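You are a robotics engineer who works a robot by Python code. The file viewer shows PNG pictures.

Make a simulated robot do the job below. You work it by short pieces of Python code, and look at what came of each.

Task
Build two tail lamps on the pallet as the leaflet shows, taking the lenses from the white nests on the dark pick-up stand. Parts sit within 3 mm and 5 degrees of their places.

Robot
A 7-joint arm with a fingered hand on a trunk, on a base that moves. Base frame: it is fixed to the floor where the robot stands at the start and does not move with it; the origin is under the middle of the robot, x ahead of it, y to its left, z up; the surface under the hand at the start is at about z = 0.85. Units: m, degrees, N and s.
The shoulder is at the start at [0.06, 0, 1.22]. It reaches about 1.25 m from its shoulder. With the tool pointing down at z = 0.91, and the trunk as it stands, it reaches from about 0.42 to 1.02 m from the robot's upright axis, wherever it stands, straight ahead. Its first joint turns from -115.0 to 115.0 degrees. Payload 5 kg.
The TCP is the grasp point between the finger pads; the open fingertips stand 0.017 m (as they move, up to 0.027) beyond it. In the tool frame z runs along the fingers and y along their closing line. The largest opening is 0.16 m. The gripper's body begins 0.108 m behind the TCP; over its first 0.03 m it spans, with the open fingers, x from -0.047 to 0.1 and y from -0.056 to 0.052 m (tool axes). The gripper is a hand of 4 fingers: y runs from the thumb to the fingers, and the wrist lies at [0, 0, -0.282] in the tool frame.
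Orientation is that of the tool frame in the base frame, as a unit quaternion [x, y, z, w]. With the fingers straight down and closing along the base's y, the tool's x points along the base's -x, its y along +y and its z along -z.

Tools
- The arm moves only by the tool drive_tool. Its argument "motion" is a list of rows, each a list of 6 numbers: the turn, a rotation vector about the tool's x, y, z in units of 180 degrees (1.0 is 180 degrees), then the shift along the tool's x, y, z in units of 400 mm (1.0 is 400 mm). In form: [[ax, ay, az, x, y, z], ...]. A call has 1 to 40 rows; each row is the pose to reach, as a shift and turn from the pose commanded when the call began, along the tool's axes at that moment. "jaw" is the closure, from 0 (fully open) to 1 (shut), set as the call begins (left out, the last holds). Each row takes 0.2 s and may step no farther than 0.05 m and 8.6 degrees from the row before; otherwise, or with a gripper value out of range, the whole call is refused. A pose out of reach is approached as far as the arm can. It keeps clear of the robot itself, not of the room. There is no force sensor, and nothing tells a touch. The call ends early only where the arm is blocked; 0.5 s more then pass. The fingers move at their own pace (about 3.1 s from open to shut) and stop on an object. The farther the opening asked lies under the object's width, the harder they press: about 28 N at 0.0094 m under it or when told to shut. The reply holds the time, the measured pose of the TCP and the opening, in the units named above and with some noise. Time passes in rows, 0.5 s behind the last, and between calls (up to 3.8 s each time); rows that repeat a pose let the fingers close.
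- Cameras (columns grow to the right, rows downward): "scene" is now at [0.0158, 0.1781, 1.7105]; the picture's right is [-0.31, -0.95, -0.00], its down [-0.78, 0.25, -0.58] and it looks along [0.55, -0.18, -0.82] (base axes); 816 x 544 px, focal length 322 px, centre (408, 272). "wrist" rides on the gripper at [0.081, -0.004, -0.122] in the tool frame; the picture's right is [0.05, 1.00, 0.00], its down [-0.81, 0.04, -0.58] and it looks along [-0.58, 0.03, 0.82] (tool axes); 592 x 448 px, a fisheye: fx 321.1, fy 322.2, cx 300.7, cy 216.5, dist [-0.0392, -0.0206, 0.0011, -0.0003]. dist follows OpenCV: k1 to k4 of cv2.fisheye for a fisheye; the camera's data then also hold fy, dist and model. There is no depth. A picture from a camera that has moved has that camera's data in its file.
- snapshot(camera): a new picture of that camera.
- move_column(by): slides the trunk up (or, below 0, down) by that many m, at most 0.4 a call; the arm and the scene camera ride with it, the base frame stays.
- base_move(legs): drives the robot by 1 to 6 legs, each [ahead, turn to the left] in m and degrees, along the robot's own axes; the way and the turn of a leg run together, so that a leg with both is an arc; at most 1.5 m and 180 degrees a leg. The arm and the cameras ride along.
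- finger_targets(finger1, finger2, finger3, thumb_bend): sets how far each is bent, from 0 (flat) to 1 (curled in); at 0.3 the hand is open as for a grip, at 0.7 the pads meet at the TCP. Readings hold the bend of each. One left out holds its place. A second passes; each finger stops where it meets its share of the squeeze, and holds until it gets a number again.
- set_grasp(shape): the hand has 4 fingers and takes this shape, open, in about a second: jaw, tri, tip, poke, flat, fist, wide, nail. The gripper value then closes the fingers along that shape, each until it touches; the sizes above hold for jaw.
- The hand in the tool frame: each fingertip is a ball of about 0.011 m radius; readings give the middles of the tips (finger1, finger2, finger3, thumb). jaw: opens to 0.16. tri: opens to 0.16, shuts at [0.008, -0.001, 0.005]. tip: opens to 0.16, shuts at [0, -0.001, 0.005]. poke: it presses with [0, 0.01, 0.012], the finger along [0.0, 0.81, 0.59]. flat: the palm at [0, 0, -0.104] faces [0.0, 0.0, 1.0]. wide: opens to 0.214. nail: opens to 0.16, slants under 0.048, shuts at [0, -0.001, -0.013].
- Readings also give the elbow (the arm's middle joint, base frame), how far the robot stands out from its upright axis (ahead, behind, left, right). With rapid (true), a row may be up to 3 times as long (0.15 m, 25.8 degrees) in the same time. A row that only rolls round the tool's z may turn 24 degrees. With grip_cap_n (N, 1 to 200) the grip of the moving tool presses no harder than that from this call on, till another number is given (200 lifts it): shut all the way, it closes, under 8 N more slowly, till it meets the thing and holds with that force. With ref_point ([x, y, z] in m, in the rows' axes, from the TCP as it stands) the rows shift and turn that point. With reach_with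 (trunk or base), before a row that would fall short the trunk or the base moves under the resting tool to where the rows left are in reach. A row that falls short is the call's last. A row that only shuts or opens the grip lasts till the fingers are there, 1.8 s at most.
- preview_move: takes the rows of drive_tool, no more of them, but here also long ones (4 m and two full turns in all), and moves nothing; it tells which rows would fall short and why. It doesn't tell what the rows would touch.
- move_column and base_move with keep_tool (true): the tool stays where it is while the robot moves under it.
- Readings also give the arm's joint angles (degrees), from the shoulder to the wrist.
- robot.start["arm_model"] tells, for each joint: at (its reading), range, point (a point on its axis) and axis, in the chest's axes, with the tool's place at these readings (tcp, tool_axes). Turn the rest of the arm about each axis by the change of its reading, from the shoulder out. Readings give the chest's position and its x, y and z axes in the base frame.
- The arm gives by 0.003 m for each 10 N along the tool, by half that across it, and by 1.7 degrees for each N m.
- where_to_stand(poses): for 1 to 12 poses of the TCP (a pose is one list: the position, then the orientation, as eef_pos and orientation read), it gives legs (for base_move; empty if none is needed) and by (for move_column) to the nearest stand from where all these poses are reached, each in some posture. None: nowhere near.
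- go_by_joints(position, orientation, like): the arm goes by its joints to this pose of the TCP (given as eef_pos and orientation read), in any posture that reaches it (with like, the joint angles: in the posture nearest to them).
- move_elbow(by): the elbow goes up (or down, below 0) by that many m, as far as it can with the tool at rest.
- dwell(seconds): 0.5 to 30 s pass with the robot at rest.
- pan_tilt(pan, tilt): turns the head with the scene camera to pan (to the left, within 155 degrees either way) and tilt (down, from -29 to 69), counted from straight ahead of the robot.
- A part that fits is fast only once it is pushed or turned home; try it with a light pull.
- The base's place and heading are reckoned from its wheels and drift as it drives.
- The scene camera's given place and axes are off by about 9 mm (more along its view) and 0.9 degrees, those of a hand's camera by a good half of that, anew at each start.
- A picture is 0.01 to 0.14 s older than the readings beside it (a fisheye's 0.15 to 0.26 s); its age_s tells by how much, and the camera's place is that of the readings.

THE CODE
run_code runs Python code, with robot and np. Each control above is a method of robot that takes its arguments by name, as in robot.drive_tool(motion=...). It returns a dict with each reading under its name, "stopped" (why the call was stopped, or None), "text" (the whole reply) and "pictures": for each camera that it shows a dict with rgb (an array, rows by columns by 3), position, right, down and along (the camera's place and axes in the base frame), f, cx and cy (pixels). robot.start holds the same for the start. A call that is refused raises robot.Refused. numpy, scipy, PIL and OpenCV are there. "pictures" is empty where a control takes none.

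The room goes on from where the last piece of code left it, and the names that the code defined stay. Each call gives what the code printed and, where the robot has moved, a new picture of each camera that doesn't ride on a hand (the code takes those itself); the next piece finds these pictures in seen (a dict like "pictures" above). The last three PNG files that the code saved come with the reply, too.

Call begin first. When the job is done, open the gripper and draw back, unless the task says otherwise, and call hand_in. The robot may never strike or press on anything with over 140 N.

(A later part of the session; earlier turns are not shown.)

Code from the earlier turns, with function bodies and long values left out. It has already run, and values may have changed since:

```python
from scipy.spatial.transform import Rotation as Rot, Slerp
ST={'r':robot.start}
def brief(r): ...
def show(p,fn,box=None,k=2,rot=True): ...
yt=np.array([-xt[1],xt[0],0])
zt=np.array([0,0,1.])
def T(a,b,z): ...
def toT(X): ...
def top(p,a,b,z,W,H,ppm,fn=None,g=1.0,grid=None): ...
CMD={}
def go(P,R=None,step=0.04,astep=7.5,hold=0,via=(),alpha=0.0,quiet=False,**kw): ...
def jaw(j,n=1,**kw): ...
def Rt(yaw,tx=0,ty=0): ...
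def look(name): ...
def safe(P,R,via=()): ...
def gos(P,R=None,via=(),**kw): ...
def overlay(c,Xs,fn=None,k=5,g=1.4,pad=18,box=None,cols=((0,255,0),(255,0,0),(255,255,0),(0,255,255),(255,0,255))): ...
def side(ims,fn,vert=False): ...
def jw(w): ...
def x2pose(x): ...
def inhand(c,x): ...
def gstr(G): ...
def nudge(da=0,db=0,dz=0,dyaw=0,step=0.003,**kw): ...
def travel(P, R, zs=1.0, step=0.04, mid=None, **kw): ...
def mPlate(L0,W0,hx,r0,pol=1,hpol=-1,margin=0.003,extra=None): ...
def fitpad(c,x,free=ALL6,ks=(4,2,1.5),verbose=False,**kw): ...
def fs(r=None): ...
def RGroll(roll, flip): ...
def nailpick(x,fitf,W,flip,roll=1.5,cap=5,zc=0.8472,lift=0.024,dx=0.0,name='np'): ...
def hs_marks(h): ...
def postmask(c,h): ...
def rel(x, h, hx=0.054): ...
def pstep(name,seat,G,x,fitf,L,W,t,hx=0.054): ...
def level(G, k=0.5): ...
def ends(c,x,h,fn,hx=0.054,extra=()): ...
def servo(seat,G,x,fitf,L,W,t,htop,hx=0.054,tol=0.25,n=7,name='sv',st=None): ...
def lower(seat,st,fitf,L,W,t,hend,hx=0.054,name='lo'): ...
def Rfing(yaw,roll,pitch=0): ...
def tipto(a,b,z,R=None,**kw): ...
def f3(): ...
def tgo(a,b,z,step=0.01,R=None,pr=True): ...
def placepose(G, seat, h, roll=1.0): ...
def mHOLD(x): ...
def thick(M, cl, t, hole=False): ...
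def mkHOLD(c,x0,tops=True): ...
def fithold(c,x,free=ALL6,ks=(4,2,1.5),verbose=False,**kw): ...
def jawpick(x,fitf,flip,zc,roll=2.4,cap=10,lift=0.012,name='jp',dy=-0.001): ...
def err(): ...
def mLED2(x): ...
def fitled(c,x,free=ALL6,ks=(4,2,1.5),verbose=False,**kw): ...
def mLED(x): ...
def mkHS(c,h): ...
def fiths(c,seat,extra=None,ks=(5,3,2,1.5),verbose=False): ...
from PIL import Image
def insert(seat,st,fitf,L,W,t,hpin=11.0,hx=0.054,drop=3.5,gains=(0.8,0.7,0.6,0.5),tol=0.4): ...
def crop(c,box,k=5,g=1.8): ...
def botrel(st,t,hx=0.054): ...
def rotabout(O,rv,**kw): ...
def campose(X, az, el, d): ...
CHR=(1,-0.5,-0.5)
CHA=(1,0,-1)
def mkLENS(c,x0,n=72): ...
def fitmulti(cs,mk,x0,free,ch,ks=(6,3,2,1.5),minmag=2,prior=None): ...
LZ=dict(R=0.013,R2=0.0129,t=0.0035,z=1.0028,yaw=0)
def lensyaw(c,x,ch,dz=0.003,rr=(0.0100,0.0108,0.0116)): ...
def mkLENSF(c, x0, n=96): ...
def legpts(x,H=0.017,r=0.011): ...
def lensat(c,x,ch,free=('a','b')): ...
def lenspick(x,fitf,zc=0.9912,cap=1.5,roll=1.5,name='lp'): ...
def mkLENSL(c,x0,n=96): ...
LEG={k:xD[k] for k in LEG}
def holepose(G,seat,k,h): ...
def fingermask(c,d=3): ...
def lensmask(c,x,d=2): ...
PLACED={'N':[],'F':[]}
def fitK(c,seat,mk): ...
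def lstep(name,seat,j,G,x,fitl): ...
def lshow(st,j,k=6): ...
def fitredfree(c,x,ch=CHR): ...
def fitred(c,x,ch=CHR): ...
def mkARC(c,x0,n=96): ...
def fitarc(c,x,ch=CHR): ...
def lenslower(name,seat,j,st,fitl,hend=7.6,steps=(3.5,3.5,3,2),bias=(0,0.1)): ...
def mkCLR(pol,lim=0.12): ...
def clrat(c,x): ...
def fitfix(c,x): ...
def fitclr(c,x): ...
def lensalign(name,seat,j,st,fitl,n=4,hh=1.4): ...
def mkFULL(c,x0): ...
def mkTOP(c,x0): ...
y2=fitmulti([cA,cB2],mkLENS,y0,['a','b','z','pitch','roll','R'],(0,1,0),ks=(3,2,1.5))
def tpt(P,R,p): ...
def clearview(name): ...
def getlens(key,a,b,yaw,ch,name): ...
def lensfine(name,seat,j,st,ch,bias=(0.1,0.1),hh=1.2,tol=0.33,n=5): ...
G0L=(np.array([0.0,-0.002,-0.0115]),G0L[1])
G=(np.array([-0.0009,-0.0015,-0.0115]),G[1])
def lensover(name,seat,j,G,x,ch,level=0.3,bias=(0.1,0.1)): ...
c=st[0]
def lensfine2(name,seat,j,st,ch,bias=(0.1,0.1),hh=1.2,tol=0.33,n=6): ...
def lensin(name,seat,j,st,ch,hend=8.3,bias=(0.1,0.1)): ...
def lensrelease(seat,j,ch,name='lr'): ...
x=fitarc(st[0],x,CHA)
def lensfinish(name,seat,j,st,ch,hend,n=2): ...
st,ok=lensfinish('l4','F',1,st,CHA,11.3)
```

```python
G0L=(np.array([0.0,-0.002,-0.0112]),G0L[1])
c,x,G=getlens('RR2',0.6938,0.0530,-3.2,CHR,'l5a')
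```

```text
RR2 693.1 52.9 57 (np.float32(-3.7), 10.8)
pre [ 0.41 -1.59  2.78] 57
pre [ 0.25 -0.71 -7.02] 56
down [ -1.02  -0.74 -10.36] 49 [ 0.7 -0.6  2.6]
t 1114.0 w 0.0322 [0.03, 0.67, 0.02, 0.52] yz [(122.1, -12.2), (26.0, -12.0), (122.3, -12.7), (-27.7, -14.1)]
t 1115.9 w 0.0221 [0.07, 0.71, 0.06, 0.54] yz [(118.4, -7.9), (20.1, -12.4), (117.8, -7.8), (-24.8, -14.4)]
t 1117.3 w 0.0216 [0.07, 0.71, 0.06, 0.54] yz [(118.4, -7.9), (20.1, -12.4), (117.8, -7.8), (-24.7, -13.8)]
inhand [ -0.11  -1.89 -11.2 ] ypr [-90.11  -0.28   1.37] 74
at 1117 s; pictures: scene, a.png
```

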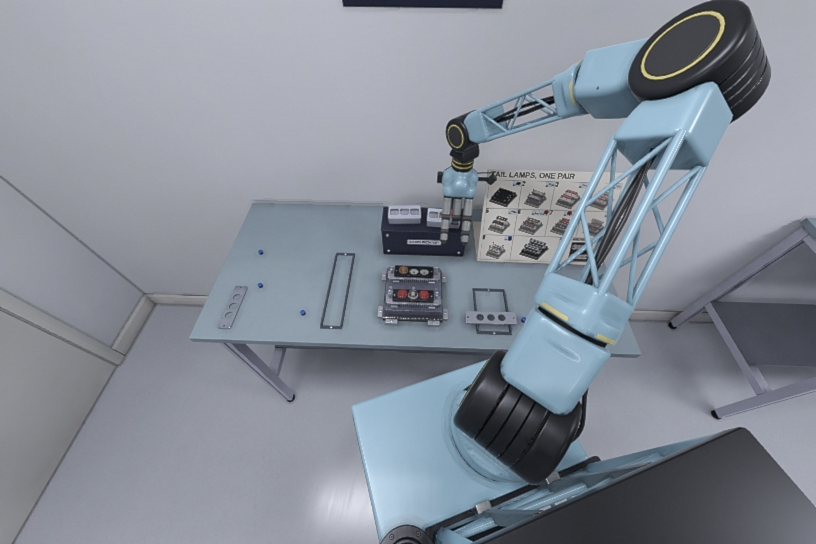

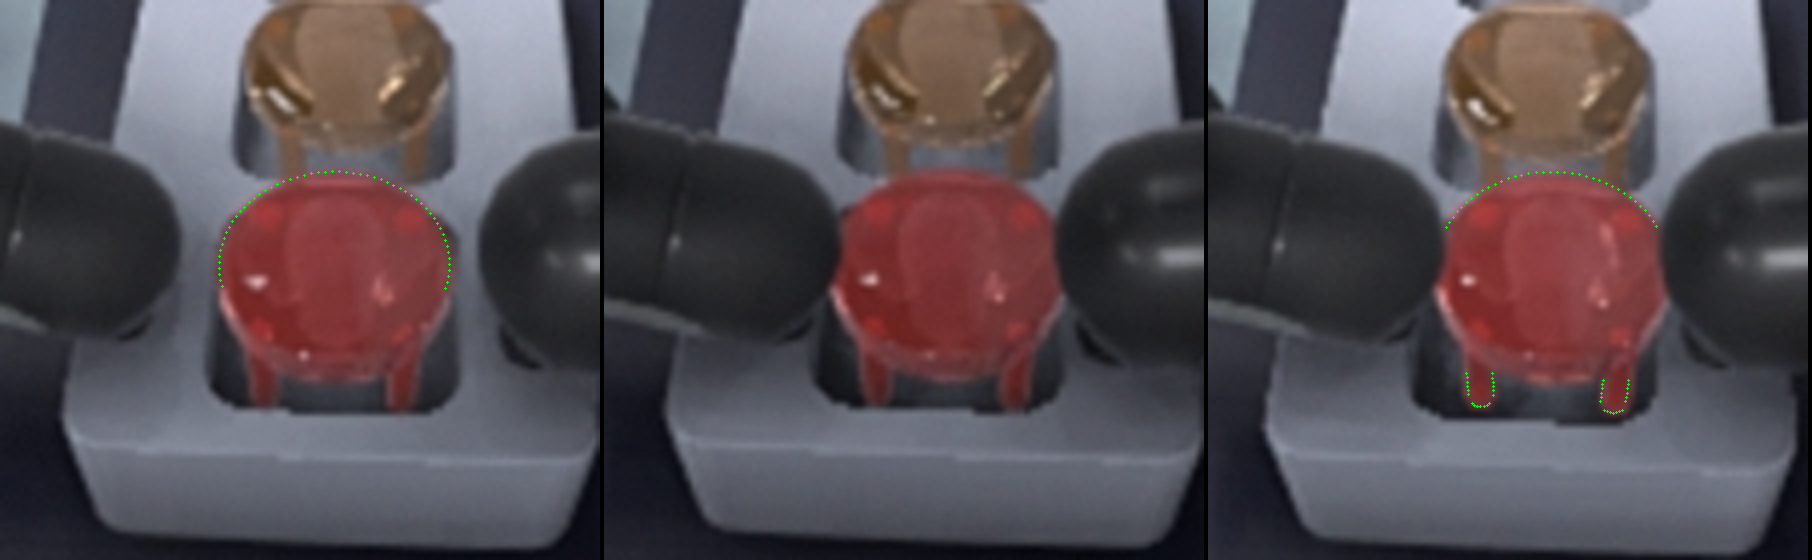

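```python
CHR2=(0.7,-1.2,0.5); CHA2=(0,1.6,-1.6)
def lensover(name,seat,j,G,x,ch,level=0.3,bias=(0.1,0.1)):
    go(CMD['P']+0.02*zt,step=0.004)
    Gm=(G[0],Slerp([0,1],Rot.from_quat([G0L[1].as_quat(),G[1].as_quat()]))(level))
    P,R=holepose(Gm,seat,j,0.026); travel(P,R,1.03,step=0.015)
    fl=lambda c,x:fitred(c,x,ch); st=lstep(name,seat,j,G,x,fl); Gs=[st[1]]
    for hh,g in ((4,0.8),(2,0.6),(1.4,0.5)):
        m=st[4][1]; nudge(g*(bias[0]-m[0]),g*(bias[1]-m[1]),hh-m[2]); st=lstep(name,seat,j,st[1],st[2],fl); Gs.append(st[1])
    Gm=(np.median([g[0] for g in Gs],0),G0L[1]*Rot.from_rotvec(np.median([(G0L[1].inv()*g[1]).as_rotvec() for g in Gs],0)))
    return lstep(name,seat,j,Gm,st[2],lambda c,x:fitarc(c,x,ch))
st=lensover('l5','F',0,G,x,CHR2)
st,ok=lensfinish('l5','F',0,st,CHR2,11.3)
```

```text
top [ 0.08 -0.51 27.54] tips [ 0.11 -0.53 10.54] ypr [-0.8 -0.1 -0.1] hand [ -0.44  -1.74 -11.2 ] 73 173 w 0.0216 K [524.4 174.5 925.3  89.5]
top [ 0.44  0.48 20.47] tips [0.14 0.51 3.48] ypr [-0.2  1.   0.1] hand [ -0.37  -1.95 -11.2 ] 69 172 w 0.0216 K [524.4 174.3 926.3  89.7]
top [ 0.38 -0.42 18.82] tips [ 0.25 -0.65  1.83] ypr [-0.5  0.4 -0.8] hand [ -0.55  -1.84 -11.2 ] 72 158 w 0.0216 K [523.8 175.1 925.1  89.6]
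top [ 0.45  0.64 18.6 ] tips [0.46 0.49 1.6 ] ypr [-0.6 -0.  -0.5] hand [ -0.51  -1.82 -11.2 ] 76 168 w 0.0216 K [523.9 174.3 926.1  89.6]
top [ 0.51  0.51 18.57] tips [0.45 0.42 1.57] ypr [-0.6  0.2 -0.3] hand [ -0.39  -1.93 -11.2 ] 35 166 w 0.0216 K [524.  174.3 926.2  89.6]
top [ 0.1   0.64 15.65] tips [ 0.03  0.56 -1.35] ypr [-0.7  0.2 -0.3] hand [ -0.42  -1.85 -11.2 ] 35 164 w 0.0216 K [524.7 174.8 925.6  89.5]
top [-0.69  0.13 14.02] tips [-0.74  0.06 -2.98] ypr [-0.6  0.1 -0.3] hand [ -0.44  -1.83 -11.2 ] 33 157 w 0.0216 K [524.9 174.5 925.7  89.5]
top [ 0.25 -0.78 11.85] tips [ 0.19 -0.87 -5.15] ypr [-0.6  0.2 -0.3] hand [ -0.48  -1.83 -11.2 ] 35 147 w 0.0216 K [524.5 175.  925.2  89.6]
[-0.5 -1.2  1.1]
seat offset (top assumed +7) [ 0.1  -0.12] 57 yaw (np.float32(0.0), 7.9)
at 1135 s; pictures: scene, a.png
```

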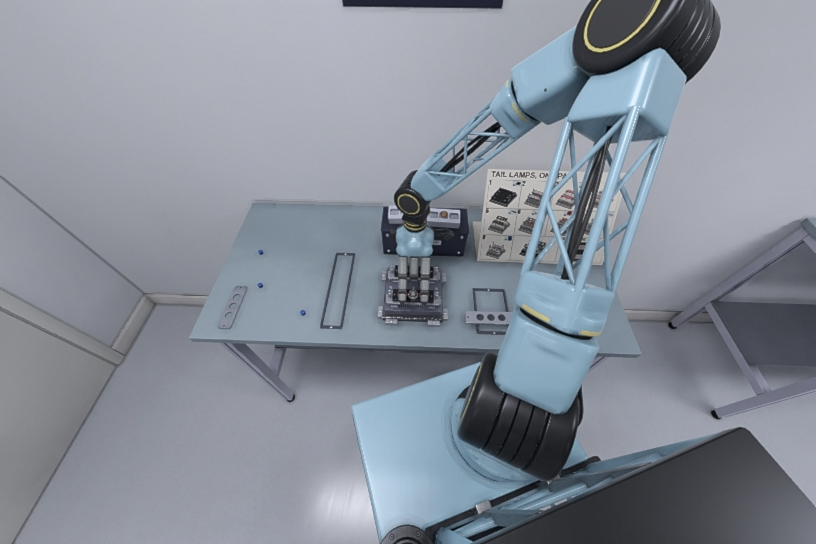

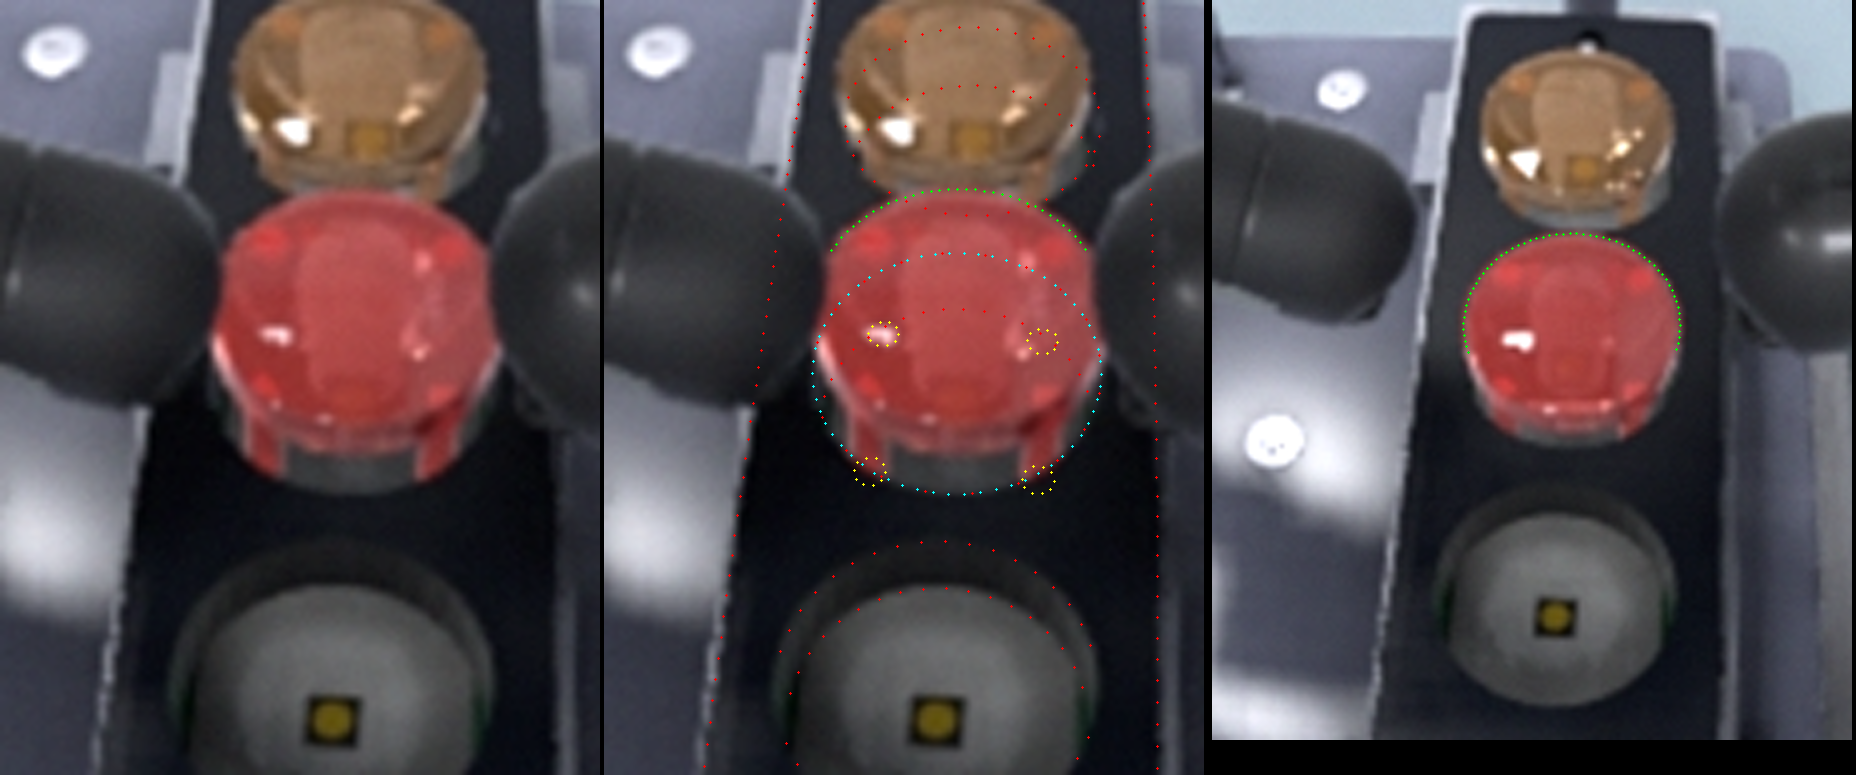

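```python
c,x,G=getlens('RA',0.6952,0.0857,5.3,CHA,'l6a')
```

```text
RA 696.0 84.4 59 (np.float32(5.3), 10.2)
pre [-0.97 -1.02  4.9 ] 49
pre [-0.55 -1.58 -5.34] 51
down [-1.040e+00 -1.000e-02 -1.071e+01] 53 [-0.  -1.9  2.6]
t 1142.6 w 0.0313 [0.02, 0.67, 0.02, 0.52] yz [(123.7, -14.7), (26.2, -11.5), (124.4, -15.6), (-28.3, -13.5)]
t 1144.2 w 0.022 [0.07, 0.7, 0.07, 0.54] yz [(118.8, -10.3), (20.2, -12.2), (118.1, -10.6), (-24.9, -14.1)]
t 1145.8 w 0.0205 [0.07, 0.71, 0.07, 0.54] yz [(118.4, -9.2), (20.2, -12.2), (117.6, -8.9), (-25.5, -12.9)]
inhand [  0.99  -2.11 -11.2 ] ypr [-89.97   2.14   6.24] 66
at 1146 s; pictures: scene, a.png
```

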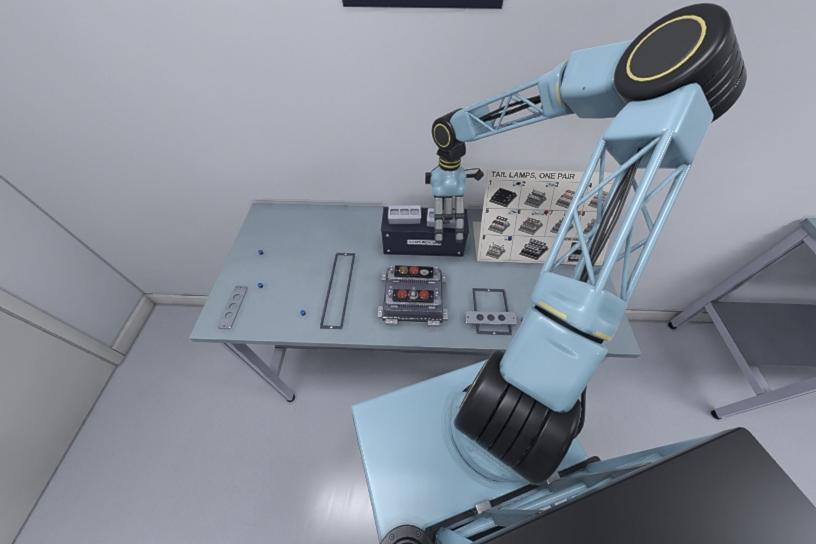

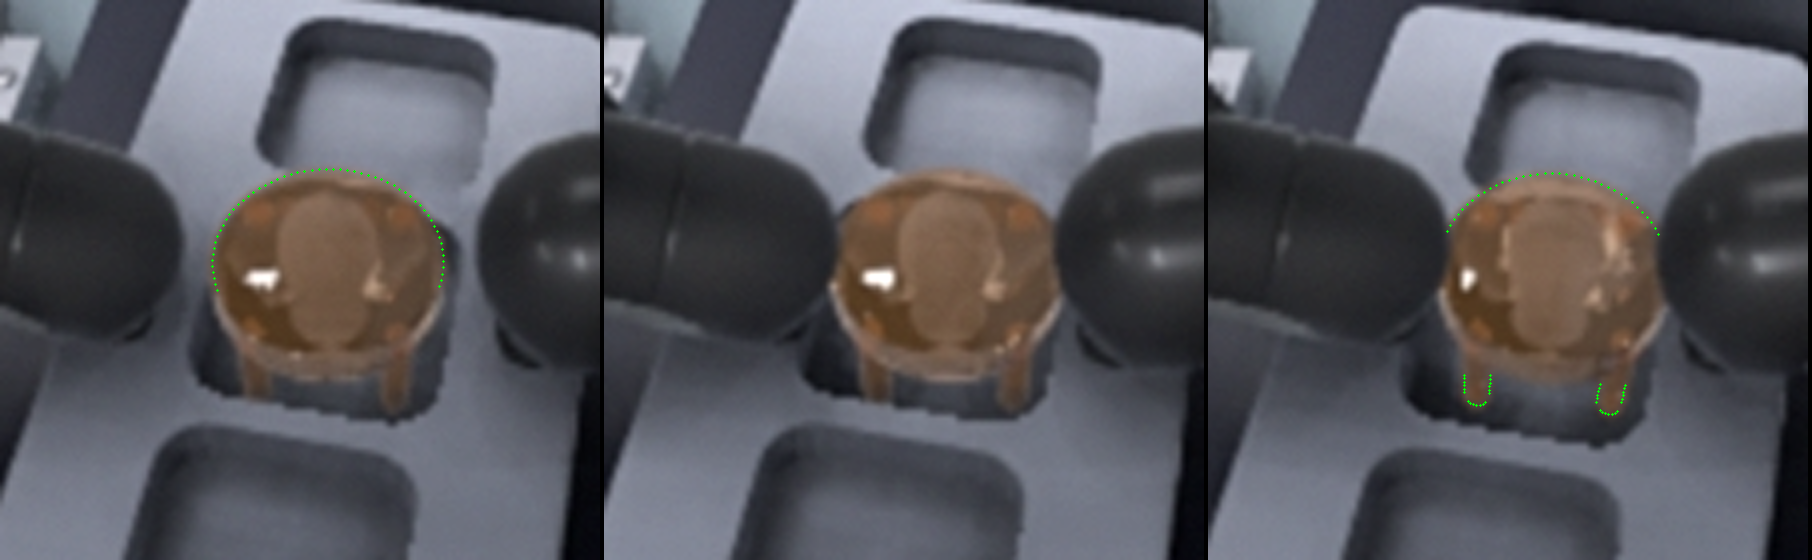

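```python
G=(np.array([-0.0004,-0.0021,-0.0112]),G0L[1]*Rot.from_euler('y',3.0,degrees=True)); print(gstr(G))
st=lensover('l6','F',-1,G,x,CHA2)
Image.fromarray(lshow(st,-1)).save('a.png')
```

```text
inhand [ -0.4  -2.1 -11.2] ypr [-90.    1.5   0. ]
top [-0.55 -1.05 27.37] tips [-0.68 -0.16 10.39] ypr [0.3 0.4 3. ] hand [  0.34  -1.68 -11.2 ] 65 136 w 0.0205 K [524.7 175.  925.5  89.5]
top [ 1.19 -1.61 21.72] tips [ 0.63 -0.08  4.79] ypr [-0.6  2.   5.2] hand [  0.61  -1.96 -11.2 ] 67 122 w 0.0205 K [524.  174.7 924.8  89.4]
top [ 1.42 -0.77 18.58] tips [ 0.75 -0.74  1.6 ] ypr [-1.2  2.3  0. ] hand [ -0.19  -2.12 -11.2 ] 64 122 w 0.0205 K [523.7 175.4 925.1  89.5]
top [ 0.18 -1.02 18.87] tips [-0.09  0.8   1.97] ypr [-1.5  1.1  6.1] hand [  0.87  -1.9  -11.2 ] 60 126 w 0.0205 K [524.4 174.9 924.9  89.5]
top [ 0.32 -0.56 18.86] tips [-0.1   0.63  1.91] ypr [-0.9  1.5  4. ] hand [  0.42  -1.99 -11.2 ] 26 130 w 0.0205 K [524.4 174.9 924.9  89.4]
at 1156 s; pictures: scene, a.png
```

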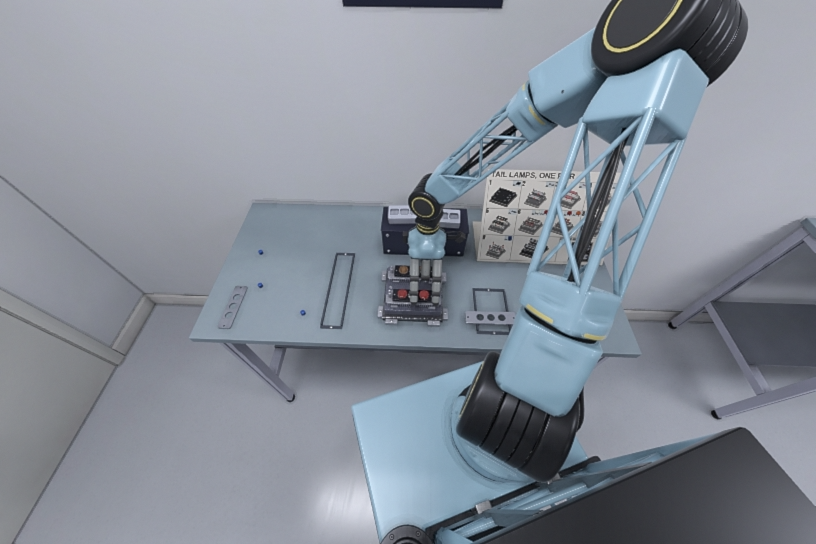

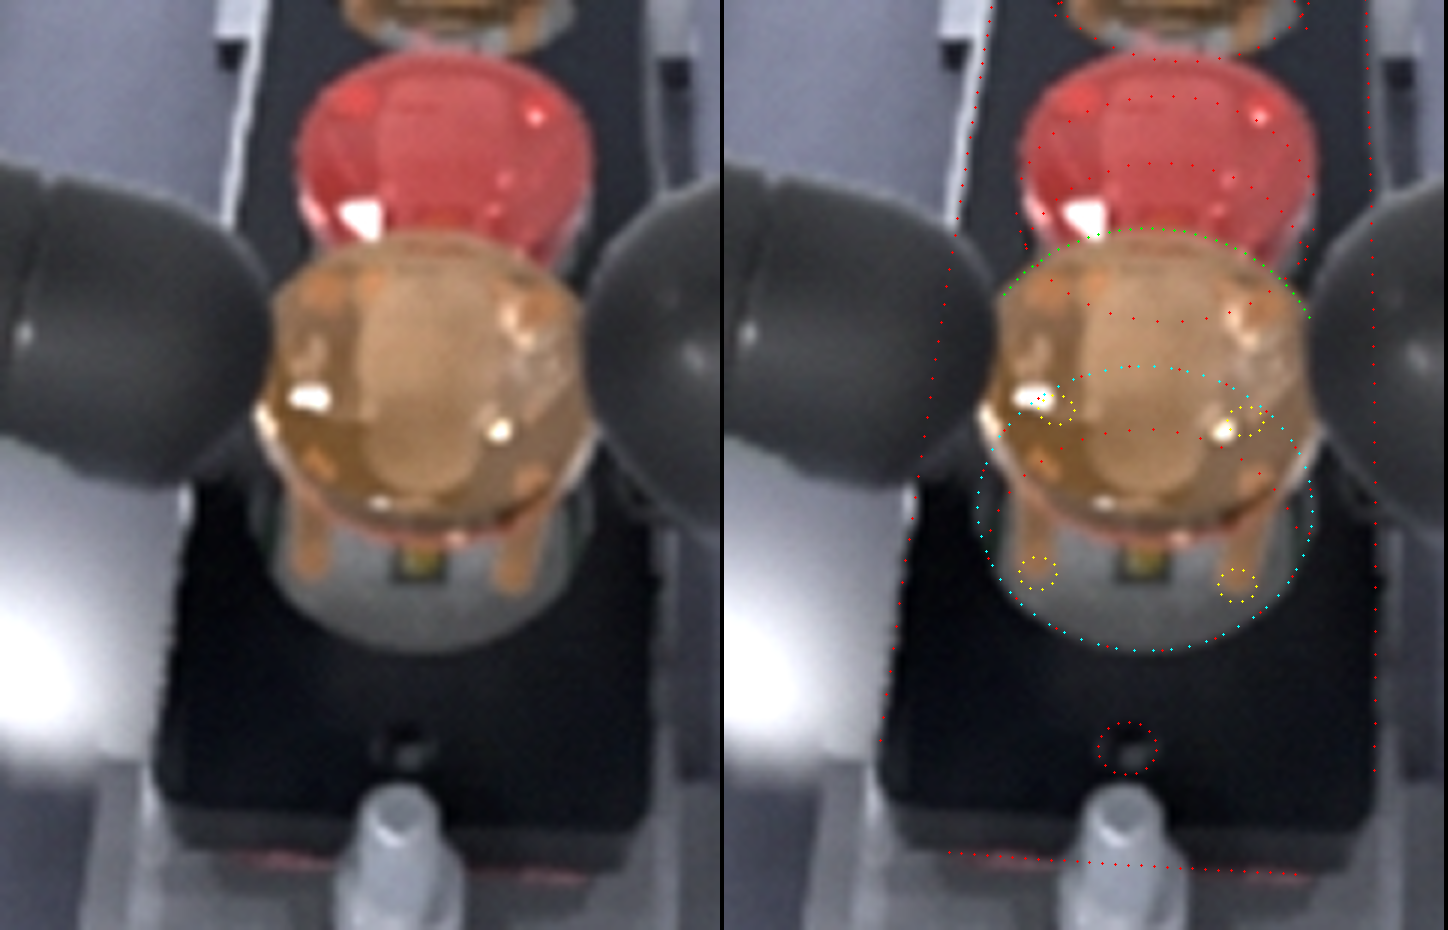

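```python
x=dict(st[2],roll=-0.3); x=fitarc(st[0],x,CHA2); st=lstep('l6','F',-1,inhand(st[0],x),x,lambda c,x:fitarc(c,x,CHA2))
st,ok=lensfinish('l6','F',-1,st,CHA2,11.3)
```

```text
top [ 4.100e-01 -1.000e-02  1.888e+01] tips [-0.04 -0.1   1.89] ypr [-0.9  1.5 -0.3] hand [ -0.14  -2.12 -11.2 ] 29 123 w 0.0205 K [524.4 174.9 924.9  89.5]
top [ 0.45  0.41 15.2 ] tips [ 0.    0.34 -1.79] ypr [-0.9  1.5 -0.3] hand [ -0.5   -1.82 -11.2 ] 34 126 w 0.0208 K [524.  174.9 925.4  89.5]
top [ 0.82  0.58 14.45] tips [ 0.36  0.53 -2.55] ypr [-0.9  1.5 -0.2] hand [ -0.89  -1.89 -11.2 ] 32 118 w 0.0209 K [523.6 175.3 924.4  89.4]
GUARD
at 1159 s; pictures: scene, a.png
```

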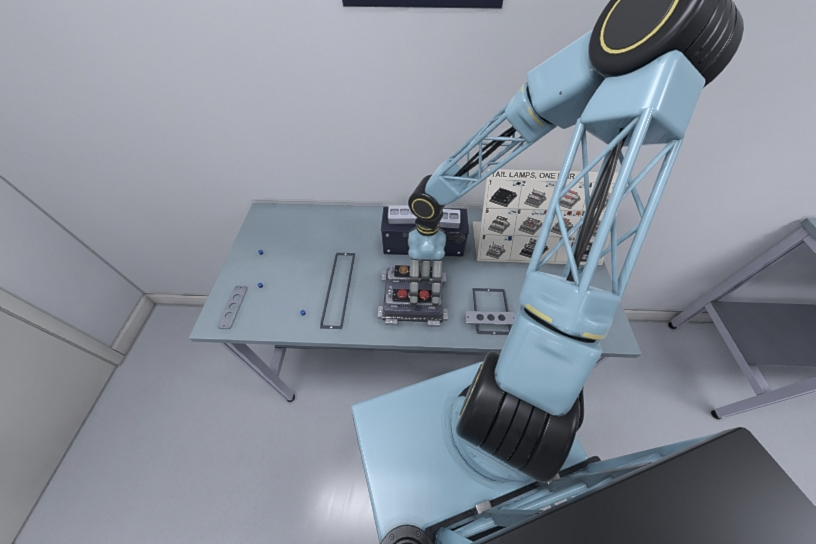

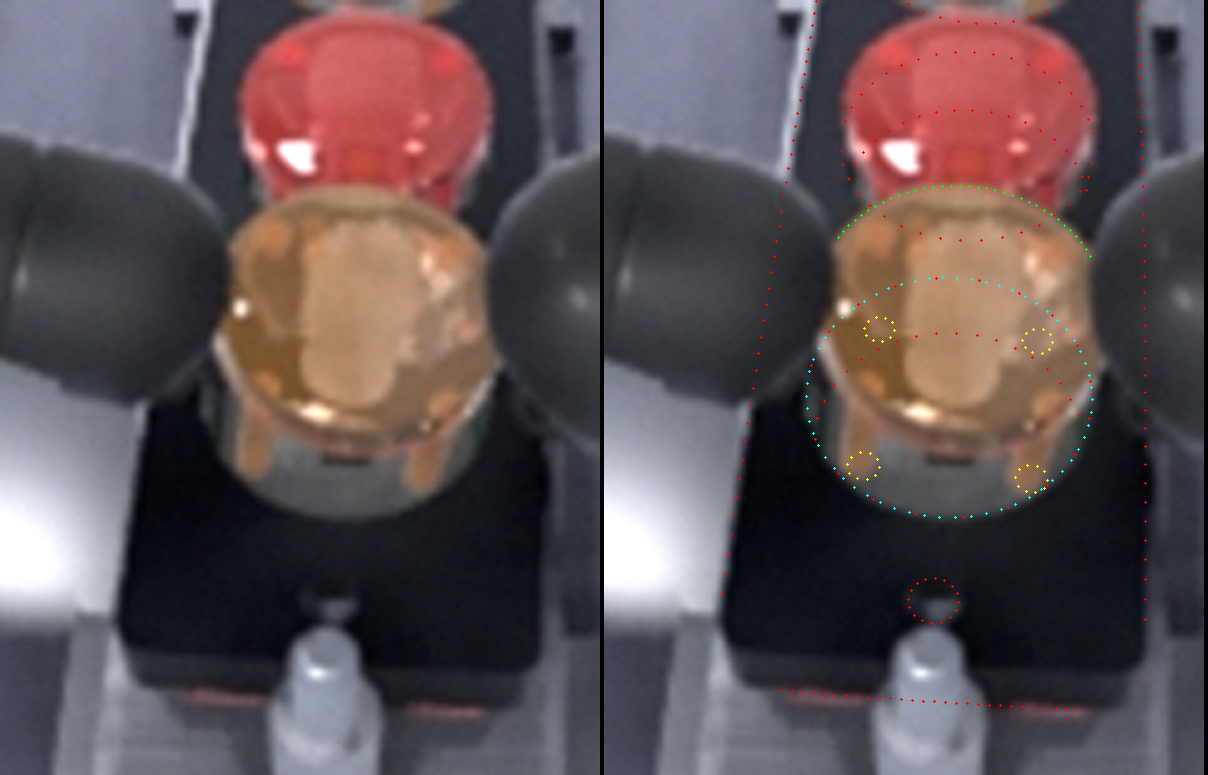

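```python
Gk=st[1]; nudge(1.2,-0.4,0.3,step=0.001); st=lstep('l6','F',-1,Gk,st[2],lambda c,x:fitarc(c,x,CHA2))
Image.fromarray(lshow(st,-1)).save('a.png')
```

```text
numpy/_core/fromnumeric.py:3860: RuntimeWarning: Mean of empty slice.
  return _methods._mean(a, axis=axis, dtype=dtype,
numpy/_core/_methods.py:144: RuntimeWarning: invalid value encountered in scalar divide
  ret = ret.dtype.type(ret / rcount)
top [ 1.03  0.65 13.6 ] tips [ 0.57  0.58 -3.39] ypr [-1.   1.5 -0.3] hand [ -0.89  -1.89 -11.2 ] 0 117 w 0.0185 K [525.2 174.4 925.6  89.7]
at 1160 s; pictures: scene, a.png
```

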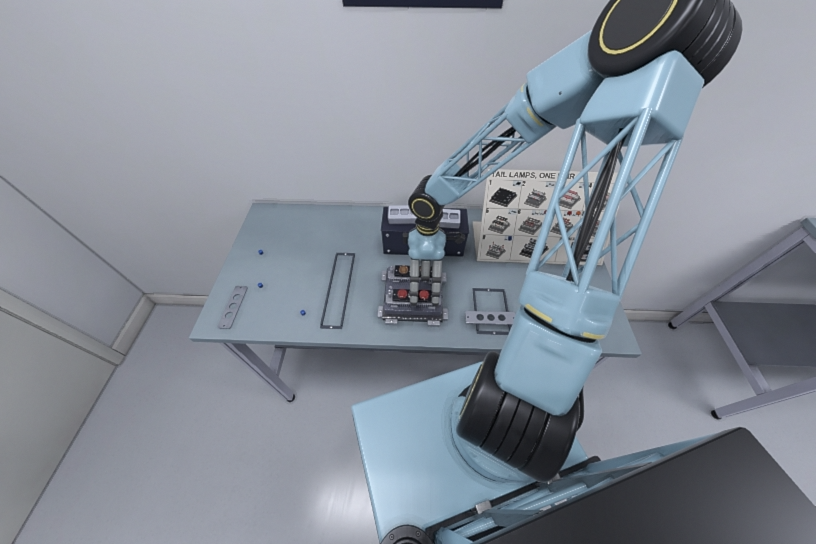

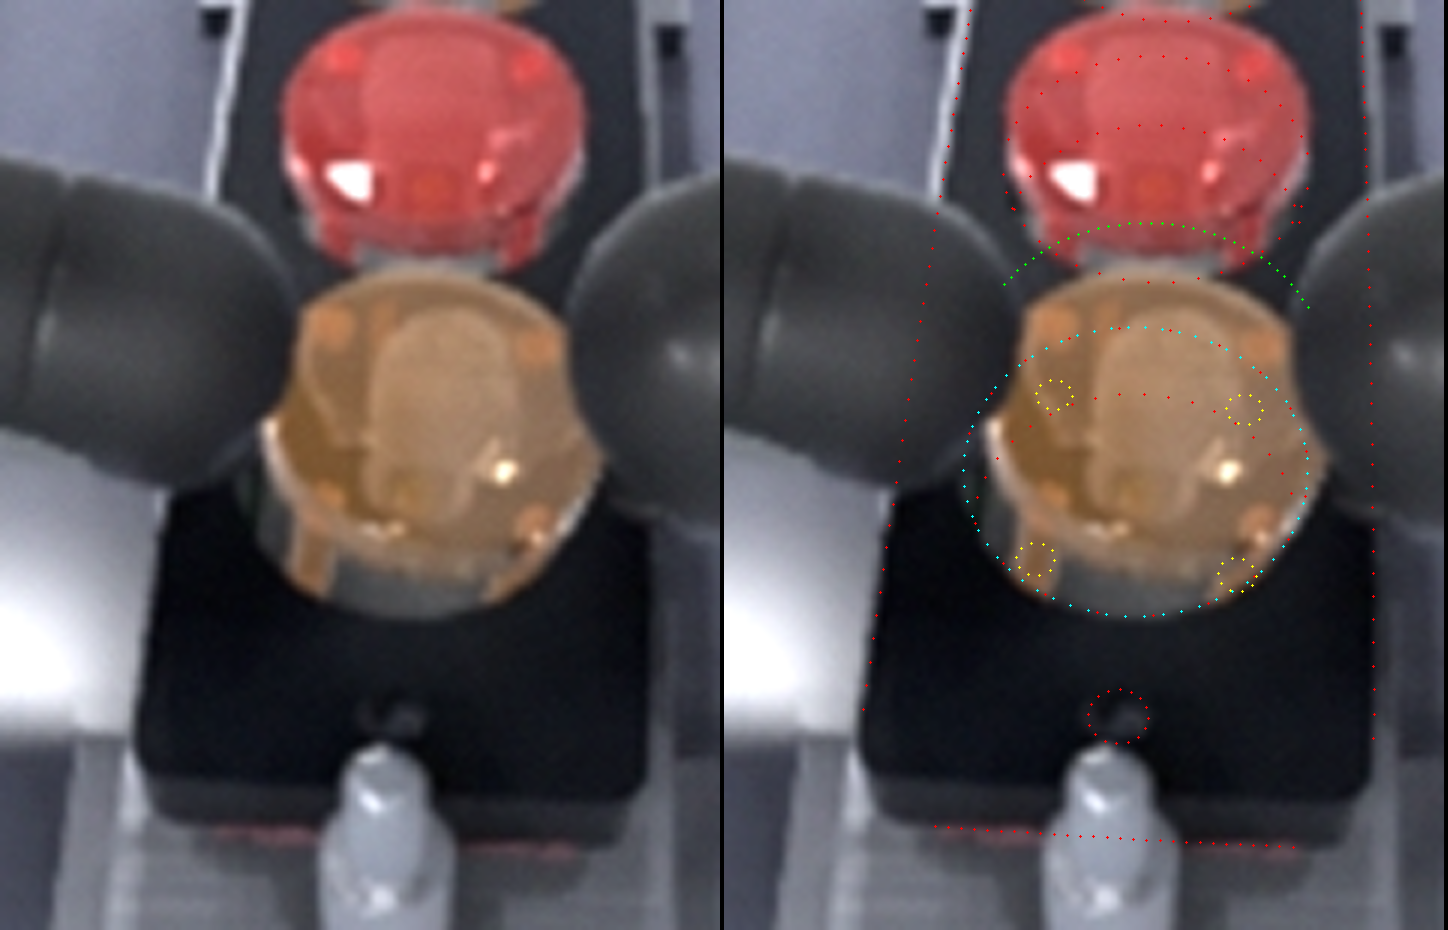

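```python
c,x,k=lensrelease('F',-1,CHA2); i0=overlay(c,[x['_X']],None,k=4,box=(225,100,385,285),g=1.6)
go(CMD['P']+0.03*zt,step=0.015); jaw(jw(0.12),1)
gos(T(0.48,0.21,0.995),Rt(90),step=0.02); cA=look('lA')
gos(T(0.48,0.1745,1.01),Rt(0),step=0.02); gos(T(0.48,0.1745,0.995),Rt(0),step=0.02); cB=look('lB')
for seat,chs in (('N',(CHR,(0,1,0),CHR)),('F',(CHA2,CHR2,CHA2))):
    K=fitK(cA,seat,fingermask(cA)); Pk=x2pose(K)[0]; K2_=fitK(cB,seat,fingermask(cB)); dK=x2pose(K2_)[0]-Pk; cB2=dict(cB); cB2['position']=np.array(cB['position'])-dK
    print(seat,K['_n'],K2_['_n'],(toT(dK)*1000).round(1))
    for j,ch in zip((1,0,-1),chs):
        y0=dict(y2,a=K['a'],b=K['b']+0.032*j,z=K['z']+0.007,roll=0,pitch=0,R=0.013)
        y3=fitmulti([cA,cB2],mkLENSF,y0,['a','b','z','pitch','roll'],ch,ks=(3,2,1.5),prior=dict(pitch=(0,6),roll=(0,6))); print(' ',j,y3['_n'],y3['_N'],(toT(x2pose(y3)[0]-Pk-0.032*j*yt)*1000).round(1),round(y3['pitch'],1),round(y3['roll'],1),lensyaw(cA,y3,ch)[0])
side([i0,top(cB,0.48,0.1745,0.9335,0.17,0.15,6500,None,g=1.5)],'a.png');
```

```text
seat offset (top assumed +7) [-0.33  0.02] 53 yaw (np.float32(0.4), 4.9)
N 140 171 [ 0.1 -0.7  0.9]
  1 125 133 [ 0.7 -0.3  6. ] -2.5 1.4 0.2
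  0 112 132 [1.  0.4 7.2] 3.3 2.0 -1.8
  -1 146 147 [-0.2  0.7  6.1] -2.9 -0.3 0.7
F 149 151 [-0.3 -0.7  1.3]
  1 105 118 [-0.9  0.1  7.1] 0.6 0.5 -0.6
  0 123 124 [-0.2 -0.2  7.1] -1.3 0.6 0.2
  -1 125 134 [-0.5  0.3  7.1] 1.2 -0.7 0.8
at 1172 s; pictures: scene, a.png
```

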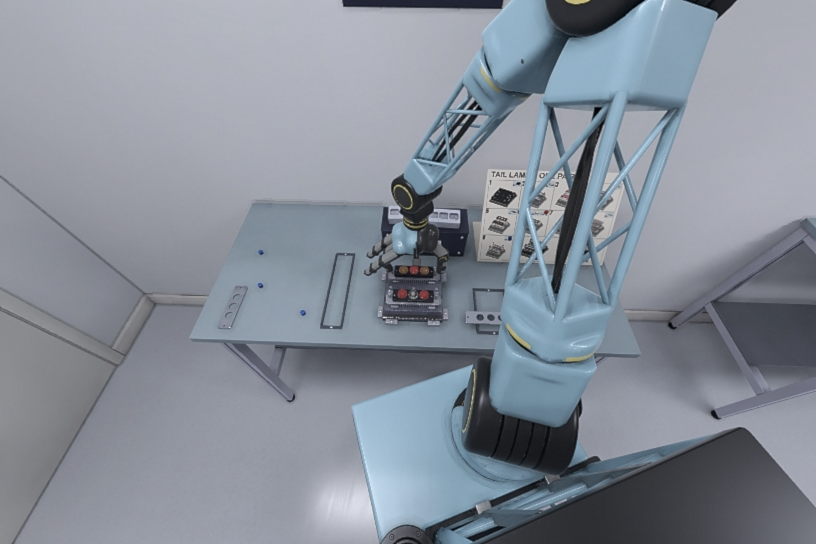

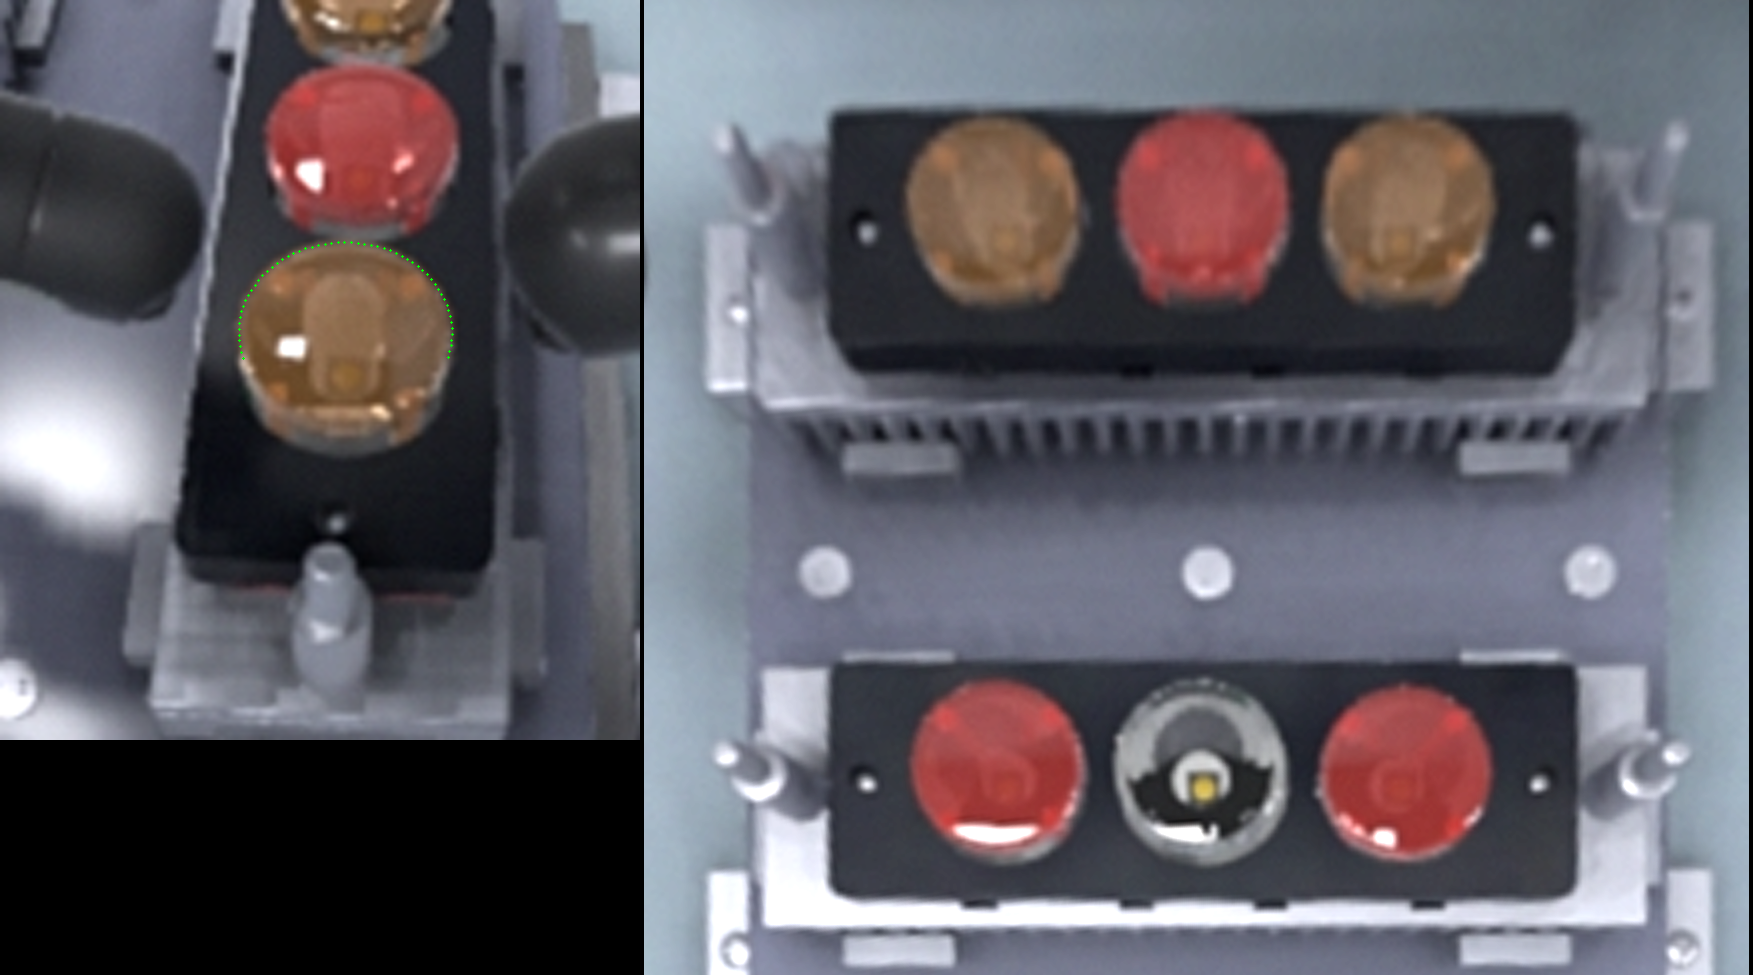

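```python
gos(T(0.47,0.10,1.02),Rt(0)); gos(T(0.45,-0.059,1.0),Rt(0),step=0.03); gos(T(0.45,-0.059,0.93),Rt(0),step=0.02); brief(ST['r'])
cA=look('cv0'); top(cA,0.405,-0.075,0.864,0.22,0.10,7000,'a.png',g=1.3,grid=0.01)
for yw in (90,-90): print(yw,safe(T(0.405,-0.059,0.865),Rt(yw),[(T(0.43,-0.059,0.98),Rt(0)),(T(0.43,-0.059,0.98),Rt(yw))]))
print([ (j['range']) for j in robot.start['arm_model']['joints']] if 'joints' in robot.start['arm_model'] else robot.start['arm_model'].keys())
```

```text
t 1175.5 pos [0.4018, -0.2149, 0.9288] q [0.176, 0.984, 0.001, 0.002] w 0.1182 stop None J [52.9, 27.9, 23.0, 141.1, -39.7, 16.4, -63.5]
90 True
-90 True
dict_keys(['at', 'range', 'point', 'axis', 'slides', 'tcp', 'tool_axes'])
at 1176 s; pictures: scene, a.png
```

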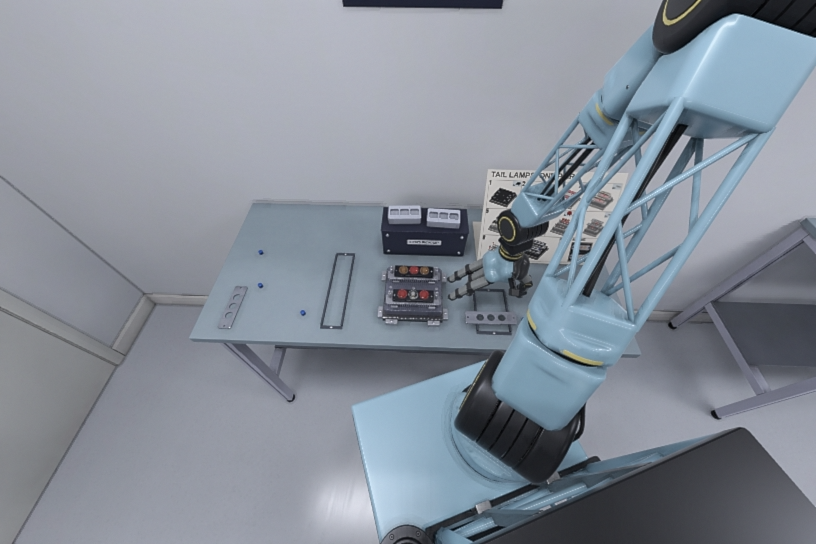

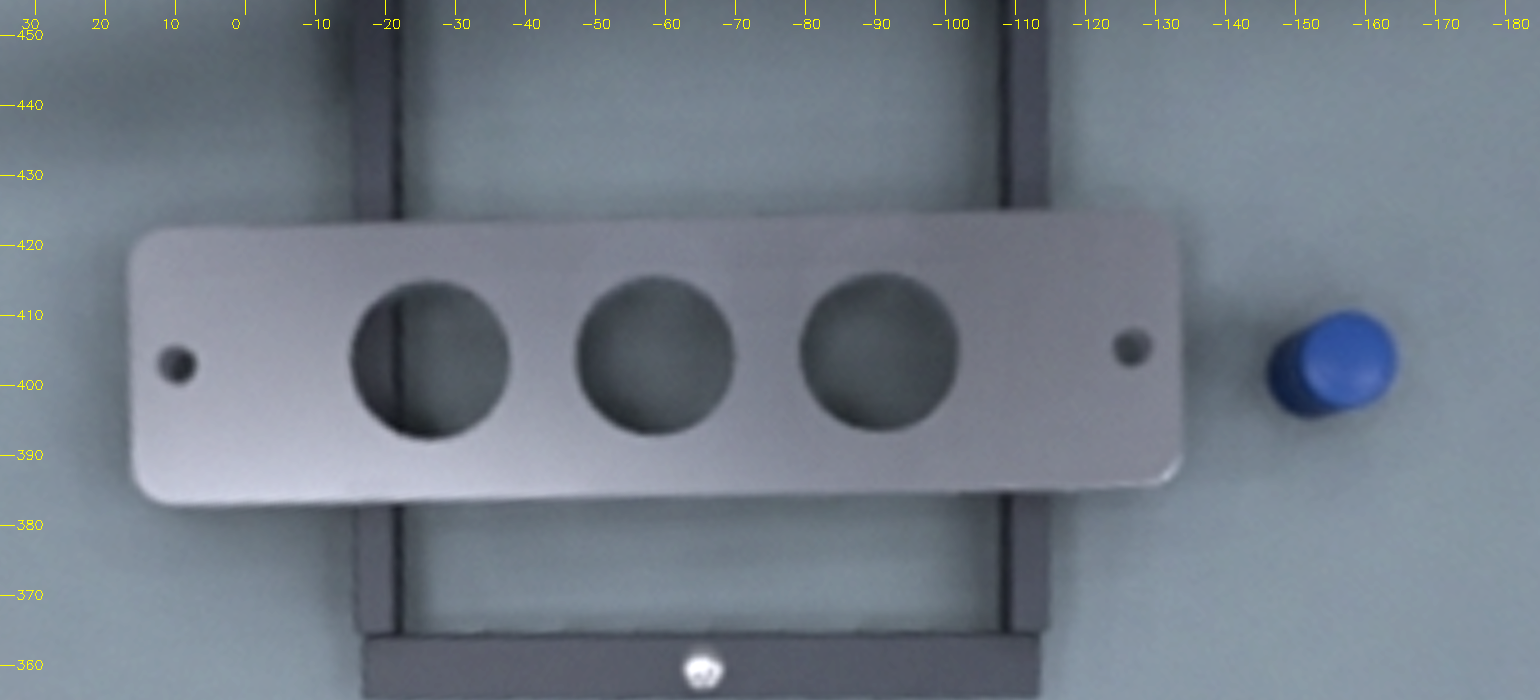

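```python
gos(T(0.45,-0.059,1.02),Rt(0),step=0.03); gos(T(0.47,0.20,1.02),Rt(0)); gos(T(0.45,0.55,1.02),Rt(0)); jaw(jw(0.047),1,grip_cap_n=2.5)
gos(T(0.43,0.732,0.98),Rt(0)); gos(T(0.43,0.732,0.92),Rt(0),step=0.02)
cB=look('cv1'); top(cB,0.43,0.72,0.853,0.16,0.2,5500,'a.png',g=1.3,grid=0.01); brief(ST['r'])
```

```text
t 1186.9 pos [0.6598, 0.5355, 0.9193] q [0.177, 0.984, 0.001, 0.001] w 0.0482 stop None J [-23.1, 58.8, 32.1, 77.5, -34.7, 53.3, -6.1]
at 1187 s; pictures: scene, a.png
```

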